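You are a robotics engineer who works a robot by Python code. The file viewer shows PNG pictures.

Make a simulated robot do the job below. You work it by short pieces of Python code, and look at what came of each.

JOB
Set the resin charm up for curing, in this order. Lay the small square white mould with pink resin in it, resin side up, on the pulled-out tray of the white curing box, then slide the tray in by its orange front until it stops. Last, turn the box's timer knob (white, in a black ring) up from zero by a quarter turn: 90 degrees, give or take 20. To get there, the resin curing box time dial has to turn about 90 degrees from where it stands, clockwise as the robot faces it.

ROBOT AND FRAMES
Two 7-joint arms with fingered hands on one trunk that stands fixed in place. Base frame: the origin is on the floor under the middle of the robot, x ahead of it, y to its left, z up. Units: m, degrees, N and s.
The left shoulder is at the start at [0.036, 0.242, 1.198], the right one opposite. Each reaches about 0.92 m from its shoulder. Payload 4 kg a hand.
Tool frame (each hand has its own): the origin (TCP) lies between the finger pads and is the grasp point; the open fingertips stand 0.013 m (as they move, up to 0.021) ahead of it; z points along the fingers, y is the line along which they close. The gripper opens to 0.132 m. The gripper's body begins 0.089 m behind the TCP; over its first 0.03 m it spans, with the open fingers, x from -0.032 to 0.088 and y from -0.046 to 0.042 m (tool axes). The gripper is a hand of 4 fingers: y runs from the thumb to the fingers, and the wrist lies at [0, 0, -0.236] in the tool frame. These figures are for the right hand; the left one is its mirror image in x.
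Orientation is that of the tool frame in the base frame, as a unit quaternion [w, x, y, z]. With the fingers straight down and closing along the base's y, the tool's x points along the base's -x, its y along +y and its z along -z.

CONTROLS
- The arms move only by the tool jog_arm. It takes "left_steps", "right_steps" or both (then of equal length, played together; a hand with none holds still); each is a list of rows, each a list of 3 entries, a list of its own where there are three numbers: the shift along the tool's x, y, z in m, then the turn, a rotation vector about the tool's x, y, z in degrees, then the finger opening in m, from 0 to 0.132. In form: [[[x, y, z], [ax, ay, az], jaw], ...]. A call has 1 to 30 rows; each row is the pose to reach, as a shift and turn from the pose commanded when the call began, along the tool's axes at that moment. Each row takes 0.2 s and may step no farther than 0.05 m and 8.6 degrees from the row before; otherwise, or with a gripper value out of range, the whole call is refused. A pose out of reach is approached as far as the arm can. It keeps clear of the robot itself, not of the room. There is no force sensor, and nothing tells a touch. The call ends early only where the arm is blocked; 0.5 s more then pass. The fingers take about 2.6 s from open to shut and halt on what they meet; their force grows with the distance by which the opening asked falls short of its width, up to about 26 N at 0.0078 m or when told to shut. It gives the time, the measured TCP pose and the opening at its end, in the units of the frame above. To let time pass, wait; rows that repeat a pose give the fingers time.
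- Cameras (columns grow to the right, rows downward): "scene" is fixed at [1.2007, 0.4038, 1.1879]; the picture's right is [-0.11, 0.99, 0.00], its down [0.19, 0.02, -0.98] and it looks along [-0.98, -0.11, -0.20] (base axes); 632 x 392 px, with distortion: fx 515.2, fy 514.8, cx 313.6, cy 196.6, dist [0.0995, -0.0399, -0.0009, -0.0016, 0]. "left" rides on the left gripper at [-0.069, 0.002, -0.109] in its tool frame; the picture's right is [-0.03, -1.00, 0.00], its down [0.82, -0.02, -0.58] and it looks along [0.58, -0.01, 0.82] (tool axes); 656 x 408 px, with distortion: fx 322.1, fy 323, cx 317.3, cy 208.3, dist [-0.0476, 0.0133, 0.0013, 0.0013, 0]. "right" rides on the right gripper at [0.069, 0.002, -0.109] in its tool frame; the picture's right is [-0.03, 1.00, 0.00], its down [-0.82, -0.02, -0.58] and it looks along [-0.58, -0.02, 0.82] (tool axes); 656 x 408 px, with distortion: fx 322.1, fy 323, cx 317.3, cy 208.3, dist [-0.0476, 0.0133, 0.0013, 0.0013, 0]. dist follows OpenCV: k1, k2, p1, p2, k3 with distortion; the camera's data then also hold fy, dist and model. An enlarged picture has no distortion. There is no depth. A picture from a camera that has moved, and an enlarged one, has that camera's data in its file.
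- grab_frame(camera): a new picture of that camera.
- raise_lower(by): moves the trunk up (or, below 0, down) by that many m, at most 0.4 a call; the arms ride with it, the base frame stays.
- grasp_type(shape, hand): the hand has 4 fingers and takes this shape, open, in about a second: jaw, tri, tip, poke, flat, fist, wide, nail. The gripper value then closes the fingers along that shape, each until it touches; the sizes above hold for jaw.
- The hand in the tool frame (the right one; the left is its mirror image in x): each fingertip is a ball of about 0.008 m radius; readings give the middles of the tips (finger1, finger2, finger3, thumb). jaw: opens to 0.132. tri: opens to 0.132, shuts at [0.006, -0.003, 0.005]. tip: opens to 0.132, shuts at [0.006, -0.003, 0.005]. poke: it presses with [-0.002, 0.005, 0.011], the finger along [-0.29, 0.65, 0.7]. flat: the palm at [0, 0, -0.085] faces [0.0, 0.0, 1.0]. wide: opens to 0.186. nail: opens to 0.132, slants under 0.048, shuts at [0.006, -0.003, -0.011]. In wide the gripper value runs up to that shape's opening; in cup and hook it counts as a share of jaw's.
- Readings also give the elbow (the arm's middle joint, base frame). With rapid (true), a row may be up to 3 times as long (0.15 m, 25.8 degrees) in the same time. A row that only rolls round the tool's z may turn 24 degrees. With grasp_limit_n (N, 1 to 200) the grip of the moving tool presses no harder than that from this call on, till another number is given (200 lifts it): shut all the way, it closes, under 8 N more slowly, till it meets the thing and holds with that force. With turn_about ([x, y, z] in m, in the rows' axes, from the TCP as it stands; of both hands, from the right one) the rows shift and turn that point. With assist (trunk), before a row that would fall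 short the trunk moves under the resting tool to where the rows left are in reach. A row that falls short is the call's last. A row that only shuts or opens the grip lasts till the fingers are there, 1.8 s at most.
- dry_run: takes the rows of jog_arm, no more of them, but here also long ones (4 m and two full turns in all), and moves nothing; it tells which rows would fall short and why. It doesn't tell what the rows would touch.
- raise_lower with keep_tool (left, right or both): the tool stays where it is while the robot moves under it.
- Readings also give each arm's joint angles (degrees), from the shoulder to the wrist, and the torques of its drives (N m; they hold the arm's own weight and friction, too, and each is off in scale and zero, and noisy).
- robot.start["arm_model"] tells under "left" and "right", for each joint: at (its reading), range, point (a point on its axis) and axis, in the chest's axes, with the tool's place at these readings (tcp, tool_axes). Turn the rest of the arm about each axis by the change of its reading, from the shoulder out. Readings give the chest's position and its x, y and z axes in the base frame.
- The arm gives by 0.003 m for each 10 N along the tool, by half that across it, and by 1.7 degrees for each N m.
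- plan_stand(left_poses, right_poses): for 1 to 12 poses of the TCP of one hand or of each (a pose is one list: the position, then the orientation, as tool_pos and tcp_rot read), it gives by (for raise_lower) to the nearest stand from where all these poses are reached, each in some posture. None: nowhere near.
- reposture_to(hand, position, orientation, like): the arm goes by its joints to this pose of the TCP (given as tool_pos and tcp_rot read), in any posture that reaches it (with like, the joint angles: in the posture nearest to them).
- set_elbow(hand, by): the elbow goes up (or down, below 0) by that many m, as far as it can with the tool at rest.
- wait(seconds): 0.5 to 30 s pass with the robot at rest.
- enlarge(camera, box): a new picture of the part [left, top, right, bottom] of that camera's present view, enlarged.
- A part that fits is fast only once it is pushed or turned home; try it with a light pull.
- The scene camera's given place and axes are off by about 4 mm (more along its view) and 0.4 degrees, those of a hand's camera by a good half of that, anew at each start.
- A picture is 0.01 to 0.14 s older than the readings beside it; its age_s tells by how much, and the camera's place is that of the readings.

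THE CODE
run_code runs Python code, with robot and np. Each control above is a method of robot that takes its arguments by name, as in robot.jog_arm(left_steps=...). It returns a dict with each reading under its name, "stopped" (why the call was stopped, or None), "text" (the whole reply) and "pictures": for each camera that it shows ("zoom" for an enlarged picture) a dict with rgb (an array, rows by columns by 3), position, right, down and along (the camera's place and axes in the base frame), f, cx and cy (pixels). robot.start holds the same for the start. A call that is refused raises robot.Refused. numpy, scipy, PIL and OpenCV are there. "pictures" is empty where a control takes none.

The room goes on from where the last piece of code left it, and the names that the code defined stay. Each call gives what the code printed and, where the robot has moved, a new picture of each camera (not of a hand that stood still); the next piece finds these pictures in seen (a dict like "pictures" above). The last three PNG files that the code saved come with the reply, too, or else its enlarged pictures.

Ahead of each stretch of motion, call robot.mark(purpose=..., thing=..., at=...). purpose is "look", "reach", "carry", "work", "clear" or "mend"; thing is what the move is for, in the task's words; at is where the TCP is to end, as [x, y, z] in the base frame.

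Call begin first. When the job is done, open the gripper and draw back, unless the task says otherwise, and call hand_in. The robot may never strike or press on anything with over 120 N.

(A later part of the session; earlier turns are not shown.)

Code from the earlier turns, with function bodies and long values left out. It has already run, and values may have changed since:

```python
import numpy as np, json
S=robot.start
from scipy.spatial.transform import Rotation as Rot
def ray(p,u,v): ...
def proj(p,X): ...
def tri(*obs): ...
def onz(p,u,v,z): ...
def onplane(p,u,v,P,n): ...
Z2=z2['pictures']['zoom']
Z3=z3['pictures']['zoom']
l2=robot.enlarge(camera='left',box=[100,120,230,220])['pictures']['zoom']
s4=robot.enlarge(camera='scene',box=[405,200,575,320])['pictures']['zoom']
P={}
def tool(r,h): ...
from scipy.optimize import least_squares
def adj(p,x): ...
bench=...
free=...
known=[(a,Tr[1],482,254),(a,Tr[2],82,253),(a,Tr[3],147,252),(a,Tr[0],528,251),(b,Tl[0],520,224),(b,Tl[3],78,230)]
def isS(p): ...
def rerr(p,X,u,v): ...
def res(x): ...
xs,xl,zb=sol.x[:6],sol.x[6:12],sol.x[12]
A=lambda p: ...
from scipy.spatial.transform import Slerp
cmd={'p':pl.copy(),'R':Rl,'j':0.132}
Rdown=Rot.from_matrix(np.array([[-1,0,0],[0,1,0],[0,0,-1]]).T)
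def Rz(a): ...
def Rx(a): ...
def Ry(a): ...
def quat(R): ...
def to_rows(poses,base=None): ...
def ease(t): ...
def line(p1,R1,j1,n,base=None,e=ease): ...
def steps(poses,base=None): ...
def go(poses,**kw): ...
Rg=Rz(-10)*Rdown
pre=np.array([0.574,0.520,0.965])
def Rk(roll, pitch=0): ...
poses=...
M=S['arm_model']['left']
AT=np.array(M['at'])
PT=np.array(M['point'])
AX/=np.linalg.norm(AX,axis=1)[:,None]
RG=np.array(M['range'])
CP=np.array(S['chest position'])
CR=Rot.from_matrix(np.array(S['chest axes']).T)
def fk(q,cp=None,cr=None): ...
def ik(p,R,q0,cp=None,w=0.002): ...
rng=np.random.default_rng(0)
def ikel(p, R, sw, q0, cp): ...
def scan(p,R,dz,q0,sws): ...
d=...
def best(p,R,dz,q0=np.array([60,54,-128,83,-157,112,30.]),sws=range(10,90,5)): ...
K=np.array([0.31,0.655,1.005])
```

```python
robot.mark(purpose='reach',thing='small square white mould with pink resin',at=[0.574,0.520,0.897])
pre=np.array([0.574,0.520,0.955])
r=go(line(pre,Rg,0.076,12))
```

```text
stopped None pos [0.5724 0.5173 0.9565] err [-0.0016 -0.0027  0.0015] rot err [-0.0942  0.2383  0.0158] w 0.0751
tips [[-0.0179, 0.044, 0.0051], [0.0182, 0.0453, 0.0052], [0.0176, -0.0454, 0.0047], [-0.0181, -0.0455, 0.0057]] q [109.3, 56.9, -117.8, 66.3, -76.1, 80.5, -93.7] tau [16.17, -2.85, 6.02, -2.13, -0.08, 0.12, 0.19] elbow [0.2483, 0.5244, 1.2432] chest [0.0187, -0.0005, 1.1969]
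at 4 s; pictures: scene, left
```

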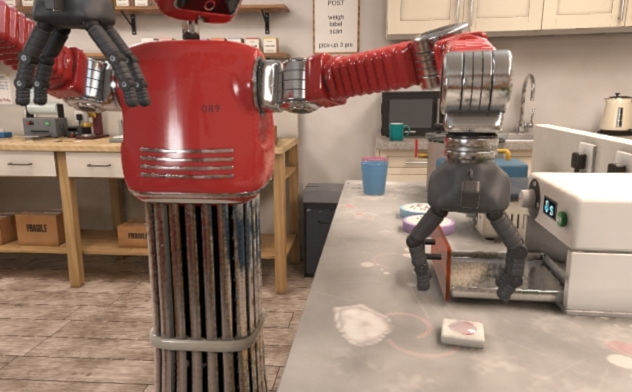

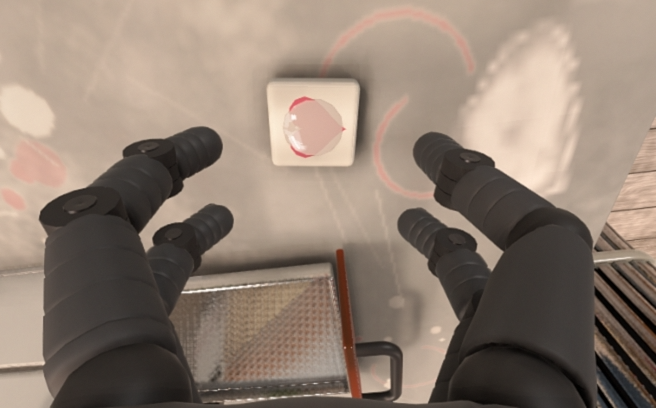

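```python
L1=seen['left'];S1=seen['scene'];r1=r
m1=robot.enlarge(camera='left',box=[235,65,395,180])['pictures']['zoom']
m2=robot.enlarge(camera='left',box=[280,235,460,390])['pictures']['zoom']
m3=robot.enlarge(camera='scene',box=[395,240,545,355])['pictures']['zoom']
p,R=tool(r,'left');T1=p+R.apply(np.array(r['left_fingertips']));print(T1,proj(adj(m3,xs),T1),proj(L1,T1))
```

```text
[[0.5976 0.5575 0.9512]
 [0.5623 0.5651 0.9513]
 [0.5472 0.4756 0.952 ]
 [0.5823 0.4693 0.9508]] [[422.9895 176.0271]
 [421.1982 140.552 ]
 [170.1699 116.295 ]
 [162.0297 151.9404]] [[207.0809 143.6279]
 [217.6819 218.6455]
 [419.8778 222.634 ]
 [438.5523 148.2941]]
at 4 s; pictures: 029_zoom.png, 030_zoom.png, 031_zoom.png
```

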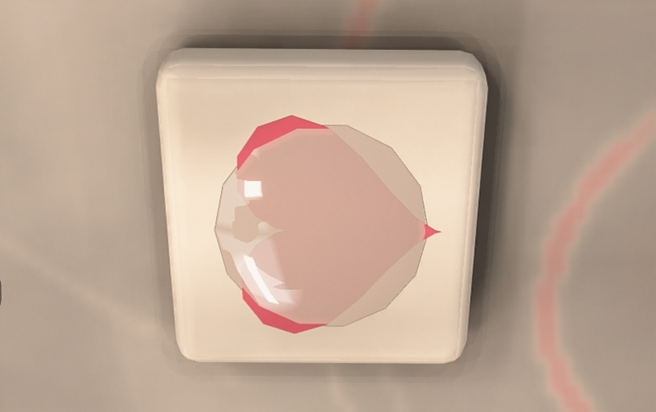

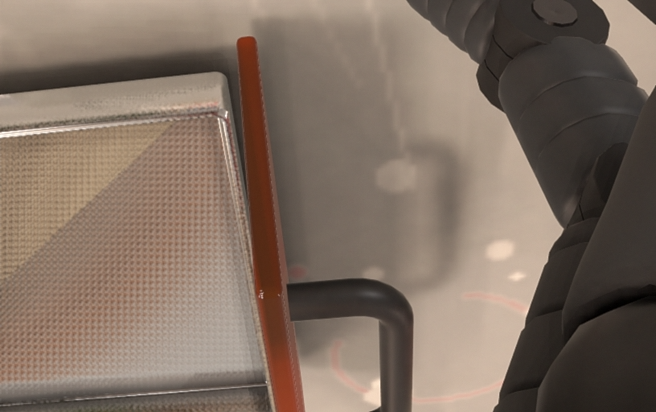

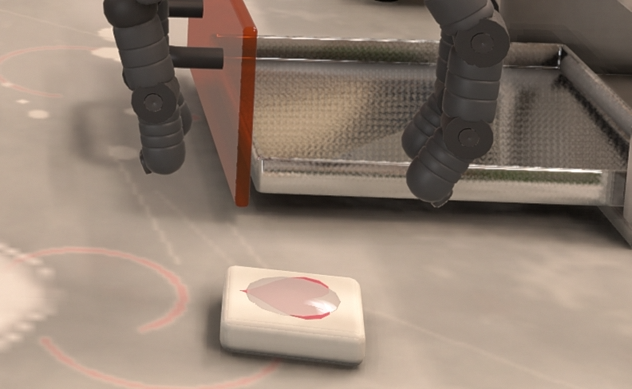

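```python
def adjL(p,x):
    # correction in the camera's own axes
    q=dict(p);B=np.array([p['right'],p['down'],p['along']]).T
    R=Rot.from_rotvec(B@np.radians(x[3:6]));q['position']=np.array(p['position'])+B@x[:3]*1e-3
    for k in('right','down','along'):q[k]=R.apply(p[k])
    return q
bench[3].append((m2,517,277));bench[4].append((m2,500,250))
free['front_bot_near'].append((m2,246,39));free['front_top_near'].append((m2,268,296))
free['heart_tip']=[(Z2,201,170),(m1,441,232)]
free['lobe_near']=[(Z2,332,225),(m1,291,116)]
free['lobe_far']=[(Z2,328,144),(m1,295,333)]
known+= [(m3,T1[0],428,181),(m3,T1[3],164,152)]
def BA():
    global xs,xl,zb,A
    def res(x):
        xs,xl,zb=x[:6],x[6:12],x[12]
        r=list(xs/np.array([5,3,3,.3,.3,.3]))+list(xl/np.array([1.5,1.5,1.5,.2,.2,.2]))
        A=lambda p:adj(p,xs) if isS(p) else adjL(p,xl)
        for o in bench+list(free.values()):
            oo=[(A(p),u,v) for p,u,v in o];X,e=tri(*oo)
            for ob in oo: r+=list(rerr(ob[0],X,*ob[1:])/0.0007)
            if any(o is bb for bb in bench): r.append((X[2]-zb)/0.001)
        for p,X,u,v in known: r+=list(rerr(A(p),X,u,v)/0.002)
        return np.array(r)
    sol=least_squares(res,np.r_[np.zeros(12),0.885]);print(sol.x,sol.cost)
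    xs,xl,zb=sol.x[:6],sol.x[6:12],sol.x[12]
    A=lambda p:adj(p,xs) if isS(p) else adjL(p,xl)
    for n,o in free.items():
        X,e=tri(*[(A(p),u,v) for p,u,v in o]);P[n]=X;print(n,X,np.round(e,4))
BA()
zt=P['heart_tip'][2]
cs=np.array([onz(A(m1),u,v,zt-0.002) for u,v in [(156,72),(489,76),(465,364),(178,362)]]);print(cs,cs.mean(0))
for i in range(4):
    e=cs[(i+1)%4]-cs[i];print(np.linalg.norm(e),np.degrees(np.arctan2(e[1],e[0])))
print('dome centre',onz(A(m1),322,228,zt))
print([onz(A(Z2),u,v,zb) for u,v in [(165,286),(438,316)]],[onz(A(m1),u,v,zb+0.001) for u,v in [(175,47),(470,51)]])
```

```text
[-5.4731 -0.3224 -2.6585 -0.1851 -0.2645  0.2925  0.8414 -0.3592 -2.7407
  0.0491  0.0872 -0.0486  0.8821] 10.184867885584175
front_top_near [0.4794 0.5139 0.9688] [0.0007 0.0003 0.0005]
front_top_far [0.2823 0.5144 0.9684] [0. 0.]
front_bot_near [0.4791 0.5141 0.8906] [0.0001 0.     0.0001]
go [0.4583 0.6595 1.009 ] [0.0005 0.0005]
mark [0.3077 0.6485 1.0067] [0.0002 0.0002]
tray_back_far_rim [0.2918 0.6984 0.9075] [0.0001 0.0001]
disp_top_near [0.4234 0.6676 1.0251] [0.0005 0.0005]
disp_bot_near [0.4225 0.6684 0.997 ] [0.0003 0.0003]
n60 [0.3121 0.6691 1.0325] [0.0004 0.0004]
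heart_tip [0.5737 0.5002 0.8957] [0.0001 0.0001]
lobe_near [0.595  0.521  0.8959] [0.0002 0.0002]
lobe_far [0.5599 0.5262 0.896 ] [0.0002 0.0002]
[[0.6036 0.5395 0.8937]
 [0.5959 0.4911 0.8937]
 [0.5486 0.4984 0.8937]
 [0.5562 0.5471 0.8937]] [0.5761 0.519  0.8937]
0.04910774368732372 -99.03661353327108
0.047804968180865985 171.17992856205663
0.04933778759031917 81.12363794449054
0.047942645453142065 -9.095386365746643
dome centre [0.5771 0.5189 0.8957]
[array([0.5956, 0.4911, 0.8821]), array([0.6022, 0.5399, 0.8821])] [array([0.6043, 0.5377, 0.8831]), array([0.5971, 0.4927, 0.8831])]
at 4 s; pictures: none, as the robot has not moved
```

```python
p,R=tool(r,'left');cmd.update(p=p,R=R)
Rg=Rz(-9)*Rdown
r=go(line([0.5765,0.519,0.8965],Rg,0.066,6))
g1=robot.enlarge(camera='scene',box=[410,285,520,365])['pictures']['zoom']
```

```text
stopped None pos [0.5782 0.5209 0.8963] err [ 0.0017  0.0019 -0.0002] rot err [-0.018  -0.2284 -0.2894] w 0.0667
tips [[-0.0178, 0.0412, 0.0047], [0.0179, 0.0413, 0.0053], [0.0179, -0.0417, 0.0051], [-0.0186, -0.0406, 0.0046]] q [102.2, 55.7, -117.4, 63.9, -76.3, 74.1, -94.3] tau [16.69, -1.36, 6.24, -2.65, -0.07, -0.1, 0.21] elbow [0.2571, 0.52, 1.2166] chest [0.0188, -0.0005, 1.1968]
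at 5 s; pictures: scene, left, 033_zoom.png
```

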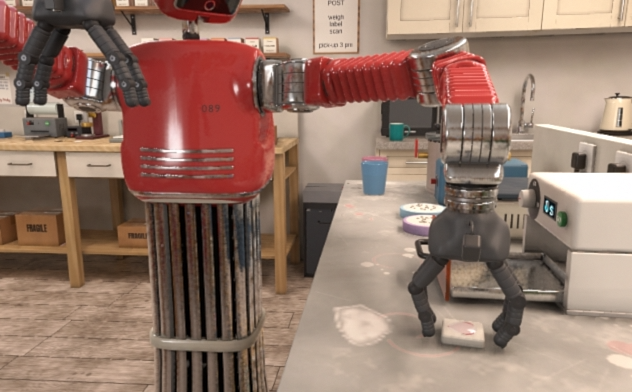

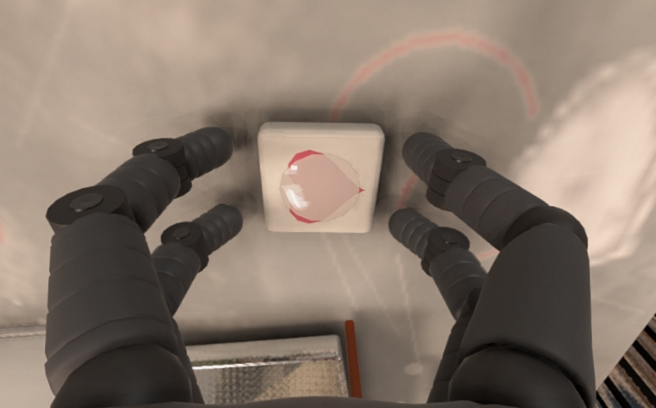

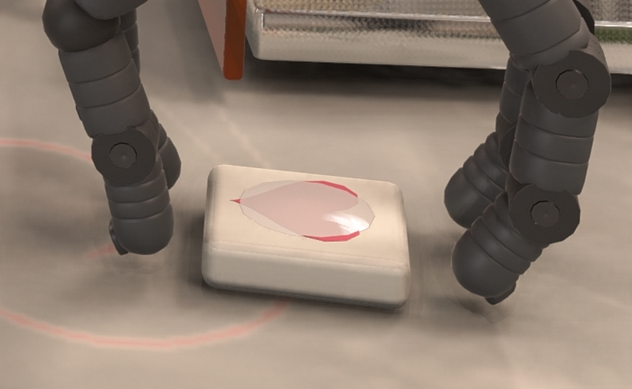

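```python
# restore the true commanded pose (the earlier gap was tracking error)
p1_,R1_=tool(r1,'left');Rold=Rz(-10)*Rdown
rel=R1_.inv().apply(cmd['p']-p1_);relR=R1_.inv()*cmd['R']
cmd.update(p=pre+Rold.apply(rel),R=Rold*relR);print(cmd['p'],(cmd['R']*Rdown.inv()).as_rotvec(degrees=True))
p,R=tool(r,'left');T2=p+R.apply(np.array(r['left_fingertips']));print(T2,proj(A(g1),T2),proj(A(seen['left']),T2))
g2=robot.enlarge(camera='left',box=[190,105,450,260])['pictures']['zoom']
print(proj(A(g2),T2))
print(tri((A(g2),437,212),(A(m1),441,232)))
```

```text
[0.5784 0.5218 0.895 ] [ 0.1127 -0.2305 -9.0158]
[[0.6024 0.5587 0.8917]
 [0.5672 0.5645 0.8909]
 [0.5538 0.4826 0.8911]
 [0.59   0.4778 0.8918]] [[489.8081 278.4467]
 [480.7549 218.0597]
 [152.2231 180.5718]
 [148.2665 239.2181]] [[209.0802 142.1999]
 [222.1756 215.5564]
 [405.3158 219.4268]
 [419.7988 145.1815]]
[[ 49.5053 105.4041]
 [ 83.3881 289.2211]
 [541.3854 298.8377]
 [578.3675 113.2847]]
(array([0.5663, 0.4994, 0.8773]), [0.00018107136629148463, 0.0001810713662915203])
at 5 s; pictures: 035_zoom.png
```

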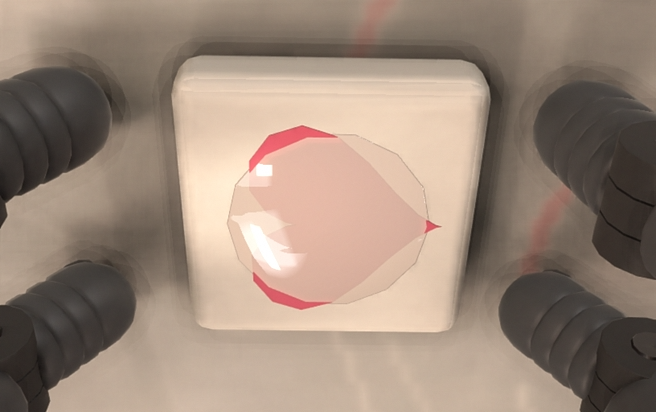

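```python
free['heart_tip'].append((g2,442,227));free['lobe_near'].append((g2,302,126));free['lobe_far'].append((g2,301,309))
BA()
for n,o,t in [('f1',[(g1,484,263),(g2,66,113)],T2[0]),('f2',[(g1,476,202),(g2,97,300)],T2[1]),('th',[(g1,141,224),(g2,578,122)],T2[3])]:
    X,e=tri(*[(A(p),u,v) for p,u,v in o]);print(n,X,X-t,np.round(e,4))
print(tri((A(g1),229,201),(A(g2),442,227)))
print(tri((A(g2),442,227),(A(m1),441,232)))
```

```text
[-5.1638 -0.453  -2.6246 -0.1921 -0.2693  0.2781  0.6708 -0.1522 -2.7945
  0.0993  0.0987 -0.0442  0.8821] 11.724109097215965
front_top_near [0.4795 0.514  0.9688] [0.0008 0.0003 0.0006]
front_top_far [0.2824 0.5144 0.9683] [0. 0.]
front_bot_near [0.4792 0.5142 0.8906] [0.0002 0.0001 0.0002]
go [0.4584 0.6597 1.0089] [0.0005 0.0005]
mark [0.3078 0.6486 1.0066] [0.0002 0.0002]
tray_back_far_rim [0.2919 0.6985 0.9074] [0.0001 0.0001]
disp_top_near [0.4235 0.6678 1.0249] [0.0004 0.0004]
disp_bot_near [0.4226 0.6686 0.9969] [0.0003 0.0003]
n60 [0.3121 0.6693 1.0324] [0.0005 0.0005]
heart_tip [0.5739 0.5003 0.8955] [0.0002 0.0003 0.0004]
lobe_near [0.5952 0.5209 0.8957] [0.0004 0.0002 0.0005]
lobe_far [0.5603 0.5262 0.8958] [0.0003 0.0005 0.0007]
f1 [0.6021 0.5564 0.895 ] [-0.0004 -0.0023  0.0033] [0.0009 0.0009]
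f2 [0.5668 0.5624 0.8946] [-0.0004 -0.0022  0.0037] [0.0009 0.0009]
th [0.5891 0.4773 0.8944] [-0.0009 -0.0005  0.0027] [0.0014 0.0014]
(array([0.5743, 0.5001, 0.8955]), [0.00026837789150355103, 0.00026837789150352794])
(array([0.5724, 0.5002, 0.8925]), [0.0001634050780307512, 0.00016340507803062936])
at 5 s; pictures: none, as the robot has not moved
```

```python
pg=cmd['p']+[-0.0005,-0.0005,-0.0025];Rc=cmd['R']
r=go([(pg,Rc,0.062),(pg,Rc,0.056),(pg,Rc,0.0)],grasp_limit_n=8)
g3=robot.enlarge(camera='scene',box=[410,285,520,365])['pictures']['zoom']
```

```text
stopped None pos [0.5752 0.5204 0.8941] err [-0.0027 -0.0009  0.0016] rot err [-0.1036  0.124   0.1832] w 0.0466
tips [[-0.0185, 0.0301, 0.0049], [0.0178, 0.0312, 0.0049], [0.0182, -0.0314, 0.0049], [-0.0179, -0.0313, 0.0044]] q [102.1, 55.8, -117.5, 64.1, -76.3, 73.8, -93.7] tau [16.0, -1.0, 5.69, -2.33, -0.1, -0.01, 0.18] elbow [0.2578, 0.5194, 1.2136] chest [0.0188, -0.0005, 1.1968]
at 7 s; pictures: scene, left, 037_zoom.png
```

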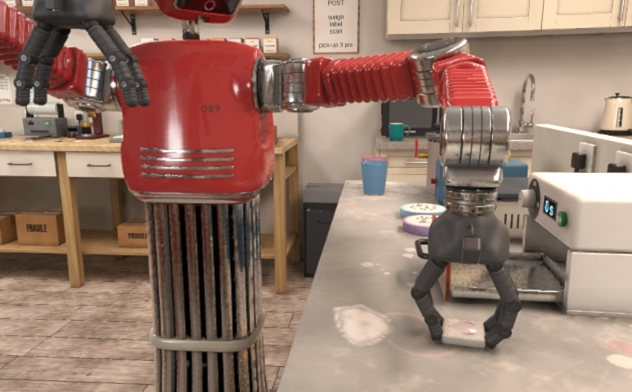

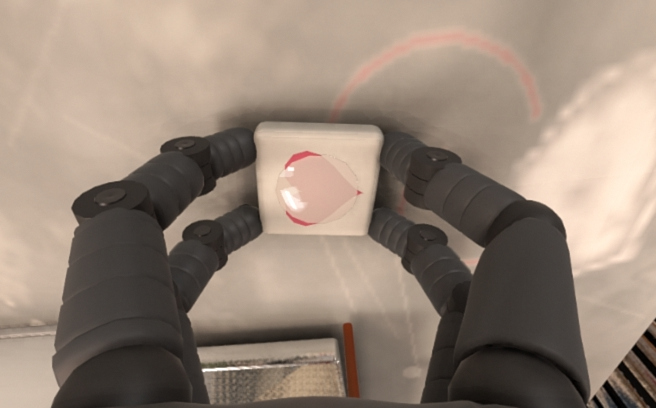

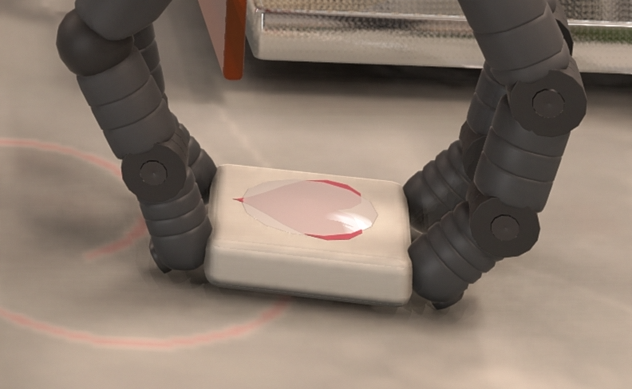

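```python
g4=robot.enlarge(camera='scene',box=[370,150,570,355])['pictures']['zoom']
pT=np.array([0.5768,0.5205,0.8935]);Rc=cmd['R'];ex=Rc.apply([1,0,0])
for u,v in [(586,104),(57,40),(540,232),(121,172),(462,303),(160,272)]:
    X=onplane(A(g3),u,v,pT-0.02*ex,ex);print((u,v),Rc.inv().apply(X-pT))
# box front edge / tray
for nm,o in dict(opening_top_near=[(s4,563,159)],).items():
    print(nm,onplane(A(s4),563,159,[0,0.669,0],np.array([0,1,0.])))
print('top corner',onplane(A(Z3),452,160,[0,0.670,0],np.array([0,1,0.])),onplane(A(Z3),232,38,[0,0.670,0],np.array([0,1,0.])))
print('floor',tri((A(s4),486,194),(A(l2),338,141)),tri((A(s4),200,282),(A(m2),222,113)),tri((A(s4),197,313),(A(m2),222,73)))
```

```text
(586, 104) [-0.02    0.0606 -0.0456]
(57, 40) [-0.02   -0.0644 -0.0492]
(540, 232) [-0.02    0.0524 -0.0117]
(121, 172) [-0.02   -0.0474 -0.0156]
(462, 303) [-0.02    0.0357  0.0092]
(160, 272) [-0.02   -0.0368  0.0103]
opening_top_near [0.4755 0.669  0.9706]
top corner [0.4925 0.67   1.046 ] [0.2908 0.67   1.0478]
floor (array([0.2941, 0.6982, 0.8957]), [0.00019585352353358198, 0.00019585352353360184]) (array([0.4663, 0.5231, 0.9059]), [0.0001799682178780525, 0.00017996821787794387]) (array([0.4676, 0.5224, 0.8916]), [0.00024169776769104615, 0.000241697767690872])
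at 7 s; pictures: 039_zoom.png
```

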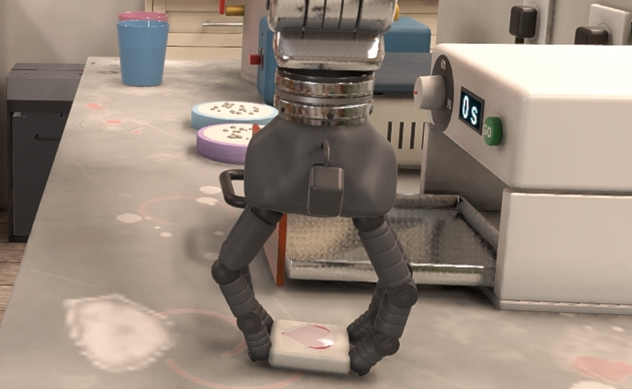

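```python
robot.mark(purpose='carry',thing='small square white mould with pink resin',at=[0.380,0.594,0.906])
r=robot.raise_lower(by=0.13);print(r['text'])
```

```text
clock: 9.2
left_tool_pos: [0.576, 0.5208, 1.0225]
left_tcp_rot: [0.001, 0.077, 0.997, 0.0]
left_gripper_width: 0.0466
left_shape: jaw
left_fingertips: [[-0.0185, 0.0301, 0.0049], [0.0178, 0.0312, 0.0049], [0.0182, -0.0314, 0.0049], [-0.0179, -0.0313, 0.0044]]
left_joint angles: [83.4, 55.1, -89.3, 59.5, -90.9, 83.1, -94.4]
left_joint torques: [17.07, 4.28, 5.81, -0.94, -0.08, 0.09, 0.19]
left_elbow: [0.2484, 0.5146, 1.2989]
right_tool_pos: [0.5087, 0.0125, 1.3054]
right_tcp_rot: [-0.002, 0.0, 1.0, 0.0]
right_gripper_width: 0.1319
right_shape: jaw
right_fingertips: [[0.018, 0.0745, 0.0045], [-0.0182, 0.0742, 0.0054], [-0.0181, -0.0746, 0.0051], [0.0179, -0.0738, 0.0048]]
right_joint angles: [113.0, 8.3, -87.2, 71.3, -70.7, 102.4, 155.7]
right_joint torques: [18.06, 1.72, 6.75, -1.18, 0.0, 0.03, -0.04]
right_elbow: [0.3499, -0.2649, 1.4656]
trunk travel left (down, up): [-0.555, 0.2]
chest position: [0.0051, 0.0007, 1.3278]
chest axes: [[0.9999, 0.0, -0.015], [0.0, 1.0, -0.0002], [0.015, 0.0002, 0.9999]]
at 9 s; pictures: scene, right, left
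```

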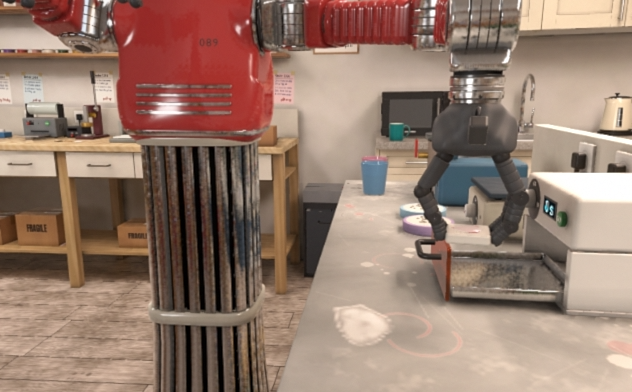

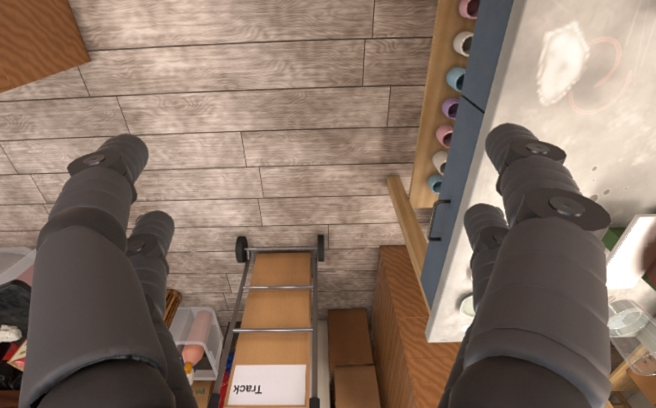

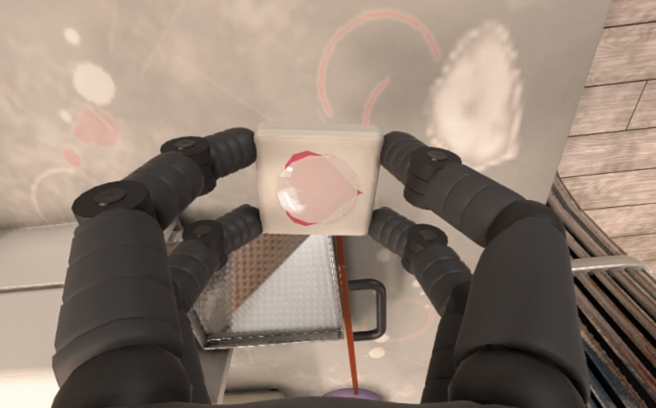

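```python
cmd['p']=np.array([0.5763,0.5203,1.0232])
def bez(ctrl,R1,j1,n,base=None,rs=None,js=None):
    base=base or cmd;C=np.array([base['p']]+[np.array(c,float) for c in ctrl])
    from scipy.special import comb
    t=np.linspace(0,1,400);m=len(C)-1
    B=sum(comb(m,i)*(t**i*(1-t)**(m-i))[:,None]*C[i] for i in range(m+1))
    L=np.r_[0,np.cumsum(np.linalg.norm(np.diff(B,axis=0),axis=1))];L/=L[-1]
    sl=Slerp([0,1],Rot.concatenate([base['R'],R1]));out=[]
    for i in range(1,n+1):
        s=ease(i/n);p=np.array([np.interp(s,L,B[:,k]) for k in range(3)])
        out.append((p,sl(float(np.clip(rs(s) if rs else s,0,1))),j1 if js is None else js(s)))
    return out
ps=bez([[0.46,0.565,1.025],[0.381,0.593,1.035],[0.381,0.593,1.0],[0.381,0.593,0.925]],Rdown,0.0,14,rs=lambda s:s/0.7)
print(steps(ps));print(np.array([p for p,_,_ in ps]))
d=robot.dry_run(left_steps=to_rows(ps));print(d['text'])
if d.get('every row is in reach') is not None or 'every row is in reach' in d['text']:
    r=go(ps)
    h1=robot.enlarge(camera='scene',box=[410,190,590,320])['pictures']['zoom']
```

```text
(np.float64(0.0298), np.float64(1.37))
[[0.5725 0.5218 1.0233]
 [0.5618 0.5259 1.0235]
 [0.5454 0.5321 1.0239]
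 [0.5244 0.5401 1.0244]
 [0.5    0.5493 1.0249]
 [0.4732 0.5593 1.0249]
 [0.4453 0.5696 1.0234]
 [0.4178 0.5797 1.018 ]
 [0.395  0.588  1.0035]
 [0.3843 0.5918 0.9803]
 [0.3816 0.5928 0.9581]
 [0.381  0.593  0.9405]
 [0.381  0.593  0.9291]
 [0.381  0.593  0.925 ]]
every row is in reach
left fingertips at the last pose, as now bent (base frame): [[0.399, 0.623, 0.92], [0.363, 0.624, 0.92], [0.363, 0.562, 0.92], [0.399, 0.562, 0.92]]
stopped None pos [0.381  0.5938 0.9275] err [0.     0.0008 0.0025] rot err [-0.1146 -0.      0.2292] w 0.0466
tips [[-0.0185, 0.0301, 0.0049], [0.0178, 0.0312, 0.0049], [0.0182, -0.0314, 0.0049], [-0.0179, -0.0313, 0.0044]] q [69.1, 84.3, -93.3, 89.1, -91.6, 65.0, -84.7] tau [8.01, 9.19, 6.35, -1.63, -0.04, -0.09, 0.14] elbow [0.0832, 0.5907, 1.3028] chest [0.0054, 0.0007, 1.3275]
at 12 s; pictures: scene, left, 044_zoom.png
```

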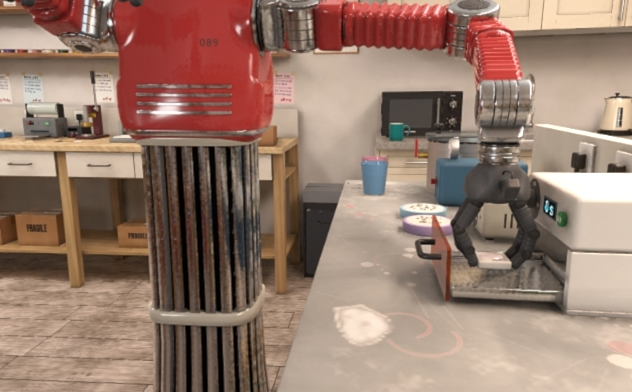

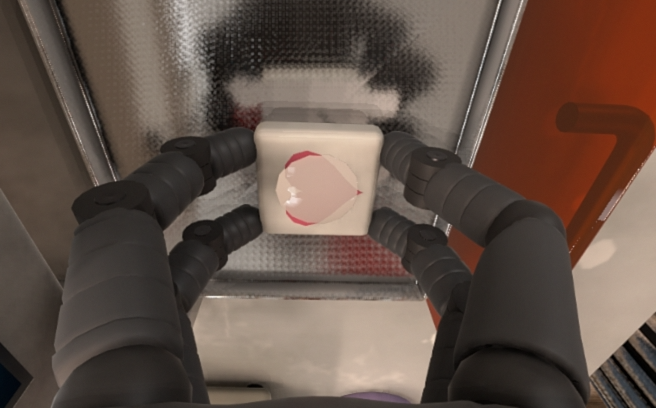

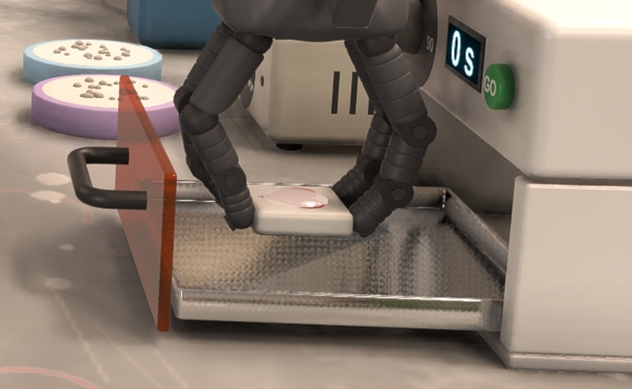

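```python
h2=robot.enlarge(camera='scene',box=[460,235,530,285])['pictures']['zoom']
h3=robot.enlarge(camera='left',box=[190,60,450,310])['pictures']['zoom']
L3=seen['left']
```

```text
at 12 s; pictures: 046_zoom.png, 047_zoom.png
```

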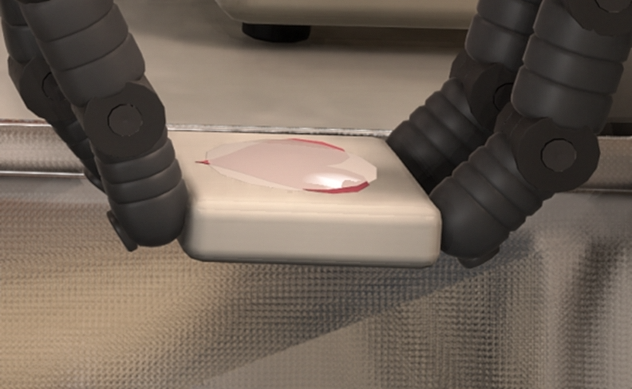

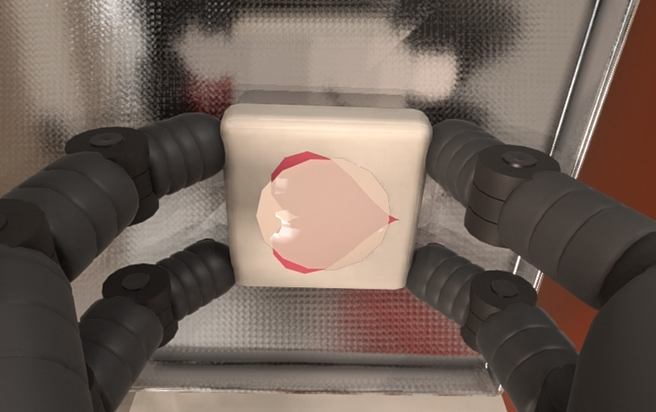

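```python
X,e=tri((A(h2),195,162),(A(h3),399,219));print('heart tip',X,e)
print('bottom edge',onplane(A(h2),310,265,[X[0]+0.023,0,0],np.array([1.,0,0])))
print('floor far edge',onplane(A(h2),30,177,[0.2945,0,0],np.array([1.,0,0])),'rim',onplane(A(h2),30,124,[0.292,0,0],np.array([1.,0,0])))
print('floor far edge (hand)',onz(A(h3),300,363,0.8955),onz(A(h3),300,392,0.907))
```

```text
heart tip [0.3845 0.5743 0.9284] [0.00042824259894673917, 0.000428242598946624]
bottom edge [0.4075 0.5925 0.9153]
floor far edge [0.2945 0.5566 0.8953] rim [0.292  0.5563 0.9072]
floor far edge (hand) [0.2964 0.5997 0.8955] [0.2933 0.5993 0.907 ]
at 12 s; pictures: none, as the robot has not moved
```

```python
pp=np.array([0.381,0.593,0.9052])
ps=line(pp,Rdown,0.0,4)
for i in range(len(ps)): ps[i]=(ps[i][0],ps[i][1],0.0)
r=go(ps)
k1=robot.enlarge(camera='scene',box=[460,245,530,295])['pictures']['zoom']
```

```text
stopped None pos [0.3801 0.5945 0.9087] err [-0.0009  0.0015  0.0035] rot err [ 0.     -0.1146  0.2292] w 0.0467
tips [[-0.0185, 0.0301, 0.0049], [0.0178, 0.0312, 0.0049], [0.0182, -0.0314, 0.0049], [-0.0179, -0.0313, 0.0044]] q [67.3, 83.2, -94.1, 87.8, -91.7, 62.3, -84.7] tau [5.35, 7.77, 4.64, -1.51, -0.03, -0.17, 0.2] elbow [0.0871, 0.5903, 1.2956] chest [0.0052, 0.0003, 1.3276]
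at 14 s; pictures: scene, left, 049_zoom.png
```

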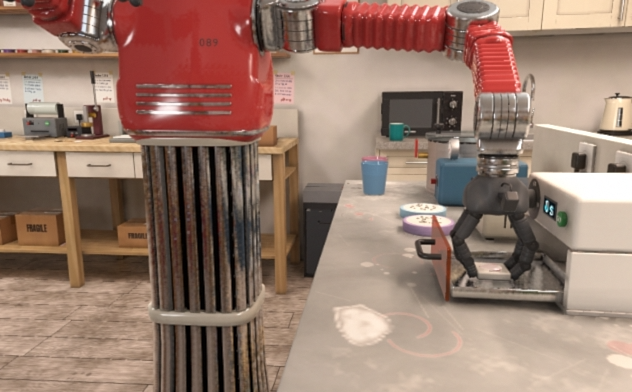

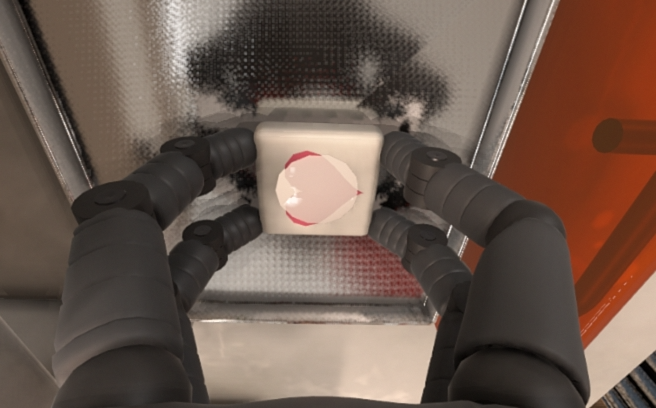

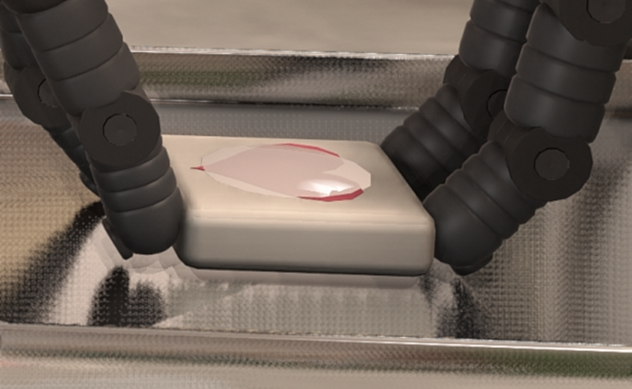

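```python
robot.mark(purpose='clear',thing='small square white mould with pink resin',at=[0.381,0.593,1.075])
r=go([(cmd['p'],cmd['R'],0.061)])
if r['left_gripper_width']>0.057 and not r['stopped']:
    r=robot.raise_lower(by=0.17);print(r['text'])
    k2=robot.enlarge(camera='scene',box=[410,190,590,320])['pictures']['zoom']
```

```text
stopped None pos [0.3804 0.594  0.9091] err [-0.0006  0.001   0.0039] rot err [0.     0.     0.2292] w 0.0624
tips [[-0.0173, 0.0398, 0.0049], [0.0172, 0.0415, 0.0056], [0.0185, -0.0412, 0.0045], [-0.0179, -0.0383, 0.0052]] q [67.3, 83.2, -94.0, 87.8, -91.8, 62.5, -84.7] tau [5.82, 8.84, 4.71, -1.4, -0.21, -0.16, 0.21] elbow [0.0871, 0.5903, 1.2956] chest [0.0032, -0.0007, 1.3273]
clock: 17.6
left_tool_pos: [0.3806, 0.5932, 1.0747]
left_tcp_rot: [0.0, -0.002, 1.0, -0.001]
left_gripper_width: 0.0605
left_shape: jaw
left_fingertips: [[-0.0182, 0.0396, 0.005], [0.0182, 0.0386, 0.0049], [0.0179, -0.0385, 0.0047], [-0.0179, -0.0383, 0.0052]]
left_joint angles: [40.5, 81.7, -64.3, 86.9, -95.3, 66.3, -85.1]
left_joint torques: [8.71, 17.79, 6.34, -0.52, 0.0, 0.08, 0.2]
left_elbow: [0.0831, 0.5878, 1.4454]
right_tool_pos: [0.51, 0.012, 1.4772]
right_tcp_rot: [-0.001, 0.001, 1.0, 0.0]
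right_gripper_width: 0.1319
right_shape: jaw
right_fingertips: [[0.018, 0.0745, 0.0045], [-0.0182, 0.0742, 0.0054], [-0.0181, -0.0746, 0.0051], [0.0179, -0.0738, 0.0048]]
right_joint angles: [112.9, 8.0, -88.4, 70.2, -69.9, 101.9, 154.7]
right_joint torques: [18.23, 1.66, 6.56, -1.43, 0.0, 0.01, -0.03]
right_elbow: [0.3445, -0.2605, 1.6393]
trunk travel left (down, up): [-0.725, 0.03]
chest position: [0.0015, 0.0011, 1.4961]
chest axes: [[1.0, 0.0001, -0.0013], [-0.0001, 1.0, -0.0002], [0.0013, 0.0002, 1.0]]
at 18 s; pictures: scene, right, left, 053_zoom.png
```

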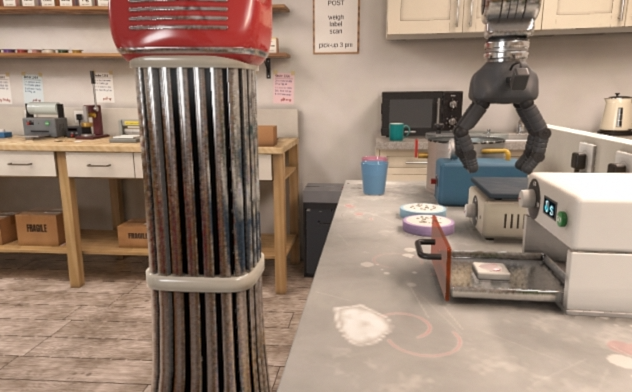

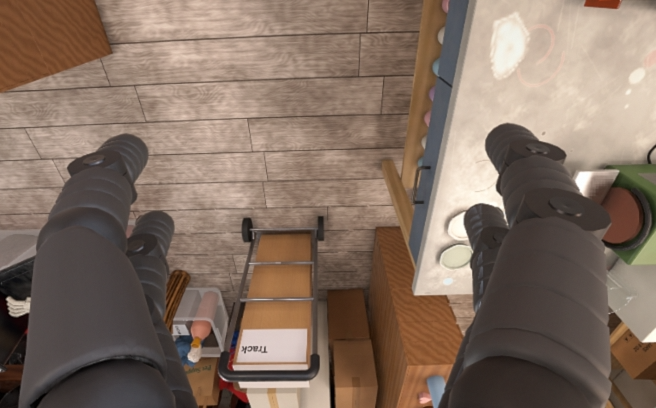

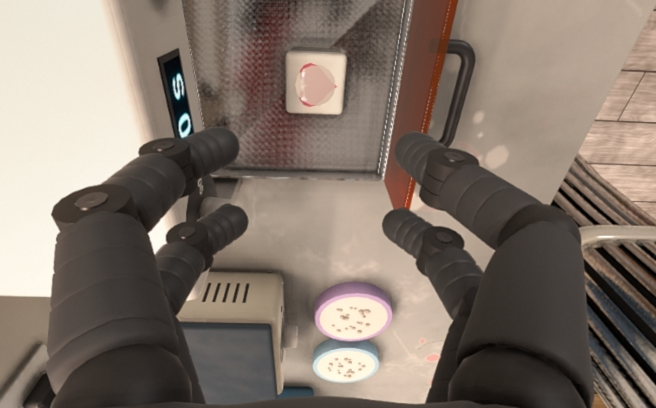

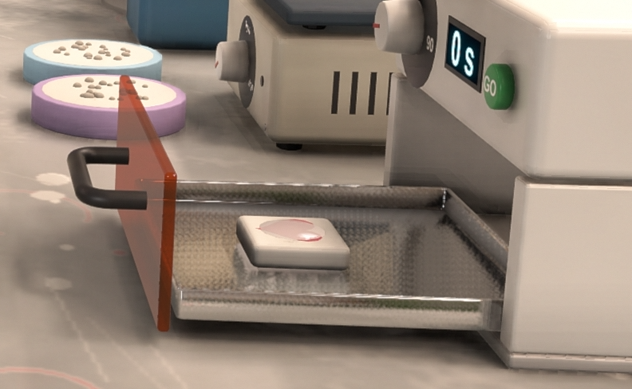

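```python
L4=seen['left']
cmd.update(p=np.array([0.3808,0.5933,1.0752]),R=Rdown,j=0.061)
CP=np.array(r['chest position']);CR=Rot.from_matrix(np.array(r['chest axes']).T)
print(fk(np.array(r['left_joint angles']))[0])
n1=robot.enlarge(camera='scene',box=[510,170,570,220])['pictures']['zoom']
n2=robot.enlarge(camera='scene',box=[530,240,610,325])['pictures']['zoom']
Rp=Rk(0,30)
def knobpose(C,roll,pitch=0):
    R=Ry(roll)*Rk(0,pitch);return C-R.apply([0.018,0,0.005]),R
Ck=np.array([0.312,0.657,1.007])
for r0 in (-45,-20,0):
    seq=[(np.array([0.38,0.49,1.03]),Rk(0,45),0.1),(np.array([0.38,0.478,0.93]),Rp,0.105),(np.array([0.38,0.645,0.93]),Rp,0.105),(np.array([0.37,0.60,0.96]),Rk(r0/2,20),0.08),
     (*knobpose(Ck-[0,0.04,0],r0),0.05),(*knobpose(Ck,r0),0.05),(*knobpose(Ck,r0+45),0.02),(*knobpose(Ck,r0+90),0.02),(*knobpose(Ck-[0,0.08,0],r0+90),0.05)]
    print(r0,robot.dry_run(left_steps=to_rows(seq))['text'])
```

```text
[0.3805 0.5942 1.0762]
-45 every row is in reach
left fingertips at the last pose, as now bent (base frame): [[0.31, 0.577, 1.06], [0.285, 0.577, 1.035], [0.339, 0.577, 0.98], [0.365, 0.577, 1.006]]
-20 every row is in reach
left fingertips at the last pose, as now bent (base frame): [[0.333, 0.577, 1.056], [0.299, 0.577, 1.044], [0.326, 0.577, 0.971], [0.359, 0.577, 0.984]]
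0 every row is in reach
left fingertips at the last pose, as now bent (base frame): [[0.349, 0.577, 1.046], [0.313, 0.577, 1.046], [0.313, 0.577, 0.969], [0.349, 0.577, 0.969]]
at 18 s; pictures: scene, 055_zoom.png, 056_zoom.png
```

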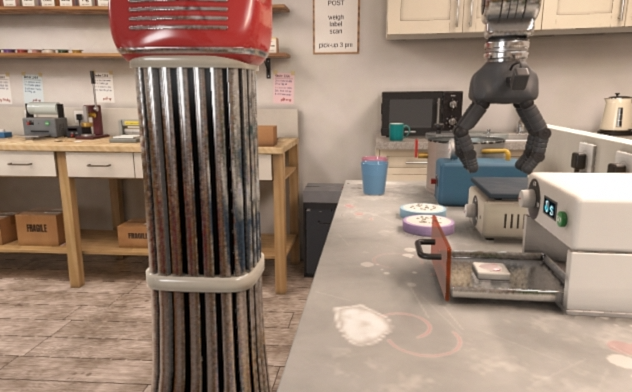

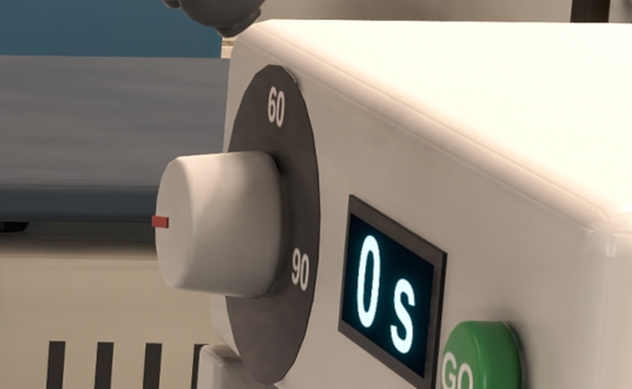

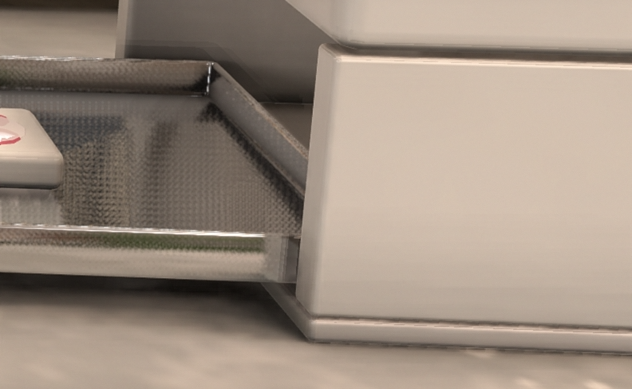

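```python
def trap(t,a=0.2):
    t=float(np.clip(t,0,1));v=1/(1-a)
    return v*t*t/(2*a) if t<a else (1-v*(1-t)**2/(2*a) if t>1-a else v*(t-a/2))
def handpts(j):
    h=j/2+0.008;pts=[]
    for sx in(-1,1):
        for sy in(-1,1):
            for yy,zz,rr in[(h,0.005,0.008),(h+0.012,-0.015,0.011),(max(h+0.008,0.05+0.35*(h-0.031)),-0.047,0.013),(0.035,-0.085,0.013)]:
                pts.append([sx*0.018,sy*yy,zz,rr])
    pts+=[[-0.069,0,-0.109,0.022],[0,0,-0.115,0.046],[0,0,-0.17,0.04],[0,0,-0.236,0.06]]
    return np.array(pts)
def obst(dy=0):
    return dict(bench=([-0.4,0.33,0.8],[1,1,0.882]),box=([0.27,0.669,0.88],[0.493,0.9,1.047]),plate=([0.282,0.5115+dy,0.89],[0.48,0.517+dy,0.969]),handle=([0.338,0.478+dy,0.931],[0.424,0.512+dy,0.943]),knob=([0.299,0.648,0.994],[0.326,0.67,1.02]),go=([0.447,0.658,0.998],[0.47,0.67,1.02]))
def clear(ps,dy=0):
    out={}
    for i,(p,R,j) in enumerate(ps):
        H=handpts(j);W=p+R.apply(H[:,:3])
        for n,(lo,hi) in obst(dy).items():
            d=(np.linalg.norm(np.maximum(np.maximum(np.array(lo)-W,W-np.array(hi)),0),axis=1)-H[:,3]).min()
            if n not in out or d<out[n][0]: out[n]=(round(float(d),4),i)
    return out
def combo(ctrl,R1,j1,n,nr,nj,base=None):
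    base=base or cmd;ps=bez(ctrl,R1,j1,n,base);sl=Slerp([0,1],Rot.concatenate([base['R'],R1]))
    return [(p,sl(trap((i+1)/nr)),base['j']+(j1-base['j'])*float(np.clip((i+1-nj[0])/(nj[1]-nj[0]),0,1))) for i,(p,_,_) in enumerate(ps)]
ps=combo([[0.381,0.51,1.085],[0.381,0.44,1.02],[0.381,0.478,0.932]],Rp,0.108,19,16,(3,12))
print(steps(ps),clear(ps));d=robot.dry_run(left_steps=to_rows(ps));print(d['text'])
```

```text
(np.float64(0.018), np.float64(8.16)) {'bench': (0.0239, 18), 'box': (0.0375, 0), 'plate': (0.0122, 18), 'handle': (0.0111, 18), 'knob': (0.0568, 0), 'go': (0.0678, 0)}
every row is in reach
left fingertips at the last pose, as now bent (base frame): [[0.343, 0.491, 0.945], [0.343, 0.473, 0.914], [0.42, 0.473, 0.914], [0.42, 0.491, 0.945]]
at 18 s; pictures: scene
```

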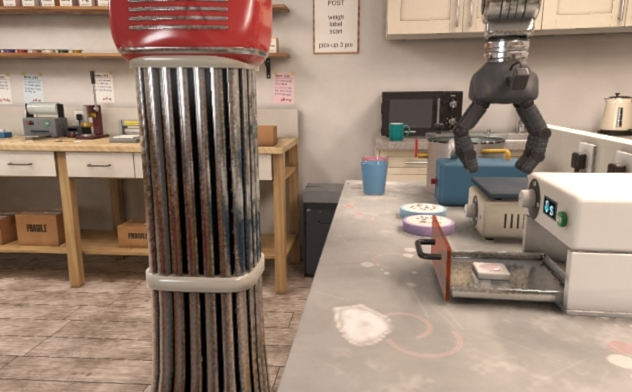

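```python
robot.mark(purpose='reach',thing='orange front of the tray',at=[0.381,0.478,0.932])
r=go(ps)
q1=robot.enlarge(camera='scene',box=[380,190,560,320])['pictures']['zoom']
```

```text
stopped None pos [0.3822 0.4773 0.933 ] err [ 0.0012 -0.0007  0.001 ] rot err [-0.1583  0.1918 -0.1701] w 0.1063
tips [[-0.0176, 0.0607, 0.0047], [0.0185, 0.0628, 0.0051], [0.018, -0.0623, 0.0051], [-0.0174, -0.0624, 0.0053]] q [43.1, 39.0, -97.1, 75.6, -156.4, 100.3, 62.0] tau [11.53, 7.63, 4.23, 0.31, -0.29, 0.8, 0.22] elbow [0.2158, 0.4405, 1.2825] chest [0.0026, -0.0001, 1.4987]
at 22 s; pictures: scene, left, 064_zoom.png
```

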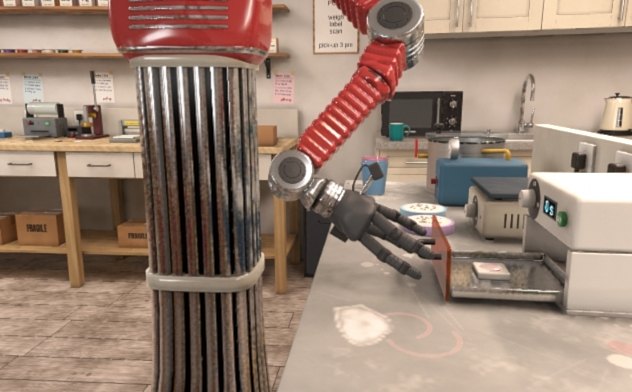

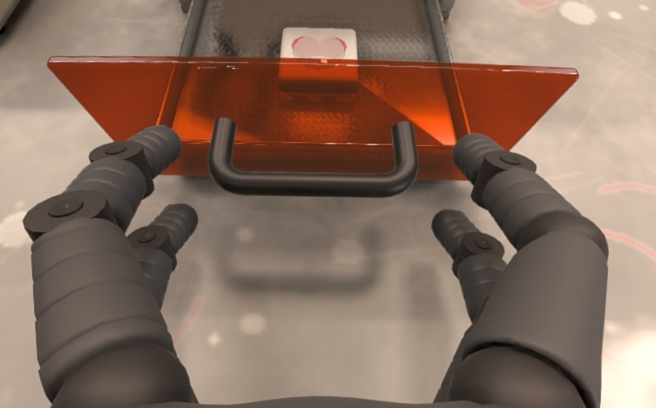

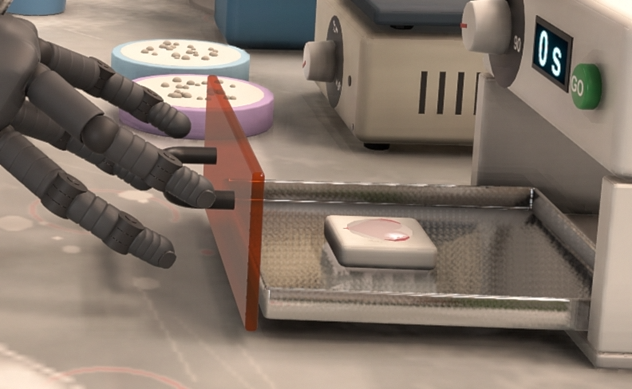

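```python
L5=seen['left']
robot.mark(purpose='work',thing='tray, by its orange front',at=[0.381,0.644,0.932])
ps=line([0.381,0.633,0.932],Rp,0.108,14)
print(clear(ps[-1:],0.143));d=robot.dry_run(left_steps=to_rows(ps));print(d['text'])
if 'every row is in reach' in d['text']:
    r=go(ps)
    q2=robot.enlarge(camera='scene',box=[490,200,620,325])['pictures']['zoom']
```

```text
{'bench': (0.0239, 0), 'box': (0.0147, 0), 'plate': (0.0002, 0), 'handle': (0.0111, 0), 'knob': (0.0323, 0), 'go': (0.0408, 0)}
every row is in reach
left fingertips at the last pose, as now bent (base frame): [[0.32, 0.646, 0.945], [0.32, 0.628, 0.914], [0.444, 0.628, 0.914], [0.444, 0.646, 0.945]]
stopped None pos [0.3819 0.632  0.9323] err [ 0.0009 -0.001   0.0003] rot err [-0.0178  0.251   0.0514] w 0.1083
tips [[-0.0176, 0.0607, 0.0047], [0.0185, 0.0628, 0.0051], [0.018, -0.0623, 0.0051], [-0.0174, -0.0624, 0.0053]] q [49.8, 48.4, -109.8, 66.1, -151.1, 79.7, 59.5] tau [12.09, 11.23, 3.64, -1.81, -0.59, 0.99, 0.2] elbow [0.2103, 0.4894, 1.3269] chest [0.0026, -0.0003, 1.4983]
at 25 s; pictures: scene, left, 068_zoom.png
```

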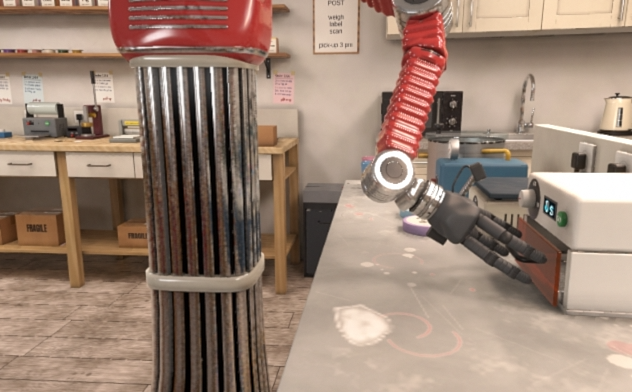

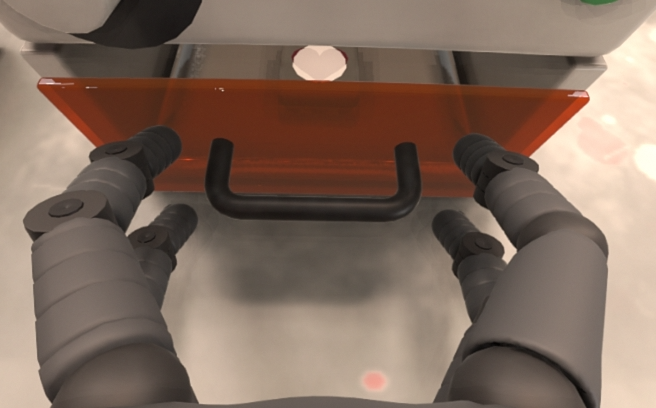

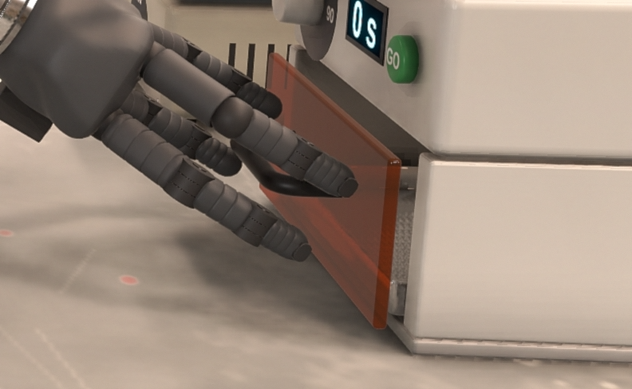

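```python
L6=seen['left']
nx=np.array([1.,0,0])
for nm,(u,v),x in [('plate back top',(401,163),0.4795),('plate front top',(389,163),0.4795),('plate back bot',(386,325),0.4795),('wall front inner top',(420,155),0.4775),('wall front inner bot',(406,320),0.4775),('wall outer',(428,163),0.492)]:
    print(nm,onplane(A(q2),u,v,[x,0,0],nx))
for uv in [(38,80),(590,92),(320,80),(22,43),(607,58),(67,45),(563,58),(320,47)]:print(uv,onz(A(L6),*uv,0.969))
print(tri((A(q2),395,160),(A(L6),583,93)),tri((A(q2),421,154),(A(L6),570,57)))
w1=robot.enlarge(camera='left',box=[520,20,640,130])['pictures']['zoom']
w2=robot.enlarge(camera='scene',box=[545,235,595,275])['pictures']['zoom']
```

```text
plate back top [0.4795 0.6603 0.9673]
plate front top [0.4795 0.6553 0.9671]
plate back bot [0.4795 0.6604 0.8918]
wall front inner top [0.4775 0.6687 0.9706]
wall front inner bot [0.4775 0.6695 0.8937]
wall outer [0.492  0.6669 0.9715]
(38, 80) [0.2868 0.6544 0.969 ]
(590, 92) [0.4767 0.6546 0.969 ]
(320, 80) [0.3832 0.6557 0.969 ]
(22, 43) [0.2734 0.6727 0.969 ]
(607, 58) [0.4897 0.6721 0.969 ]
(67, 45) [0.2907 0.6717 0.969 ]
(563, 58) [0.4724 0.671  0.969 ]
(320, 47) [0.383  0.6719 0.969 ]
(array([0.4772, 0.6577, 0.967 ]), [0.0011632049907740125, 0.0011632049907739572]) (array([0.474 , 0.6703, 0.9701]), [3.3607962119004995e-05, 3.360796211907116e-05])
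at 25 s; pictures: 070_zoom.png, 071_zoom.png
```

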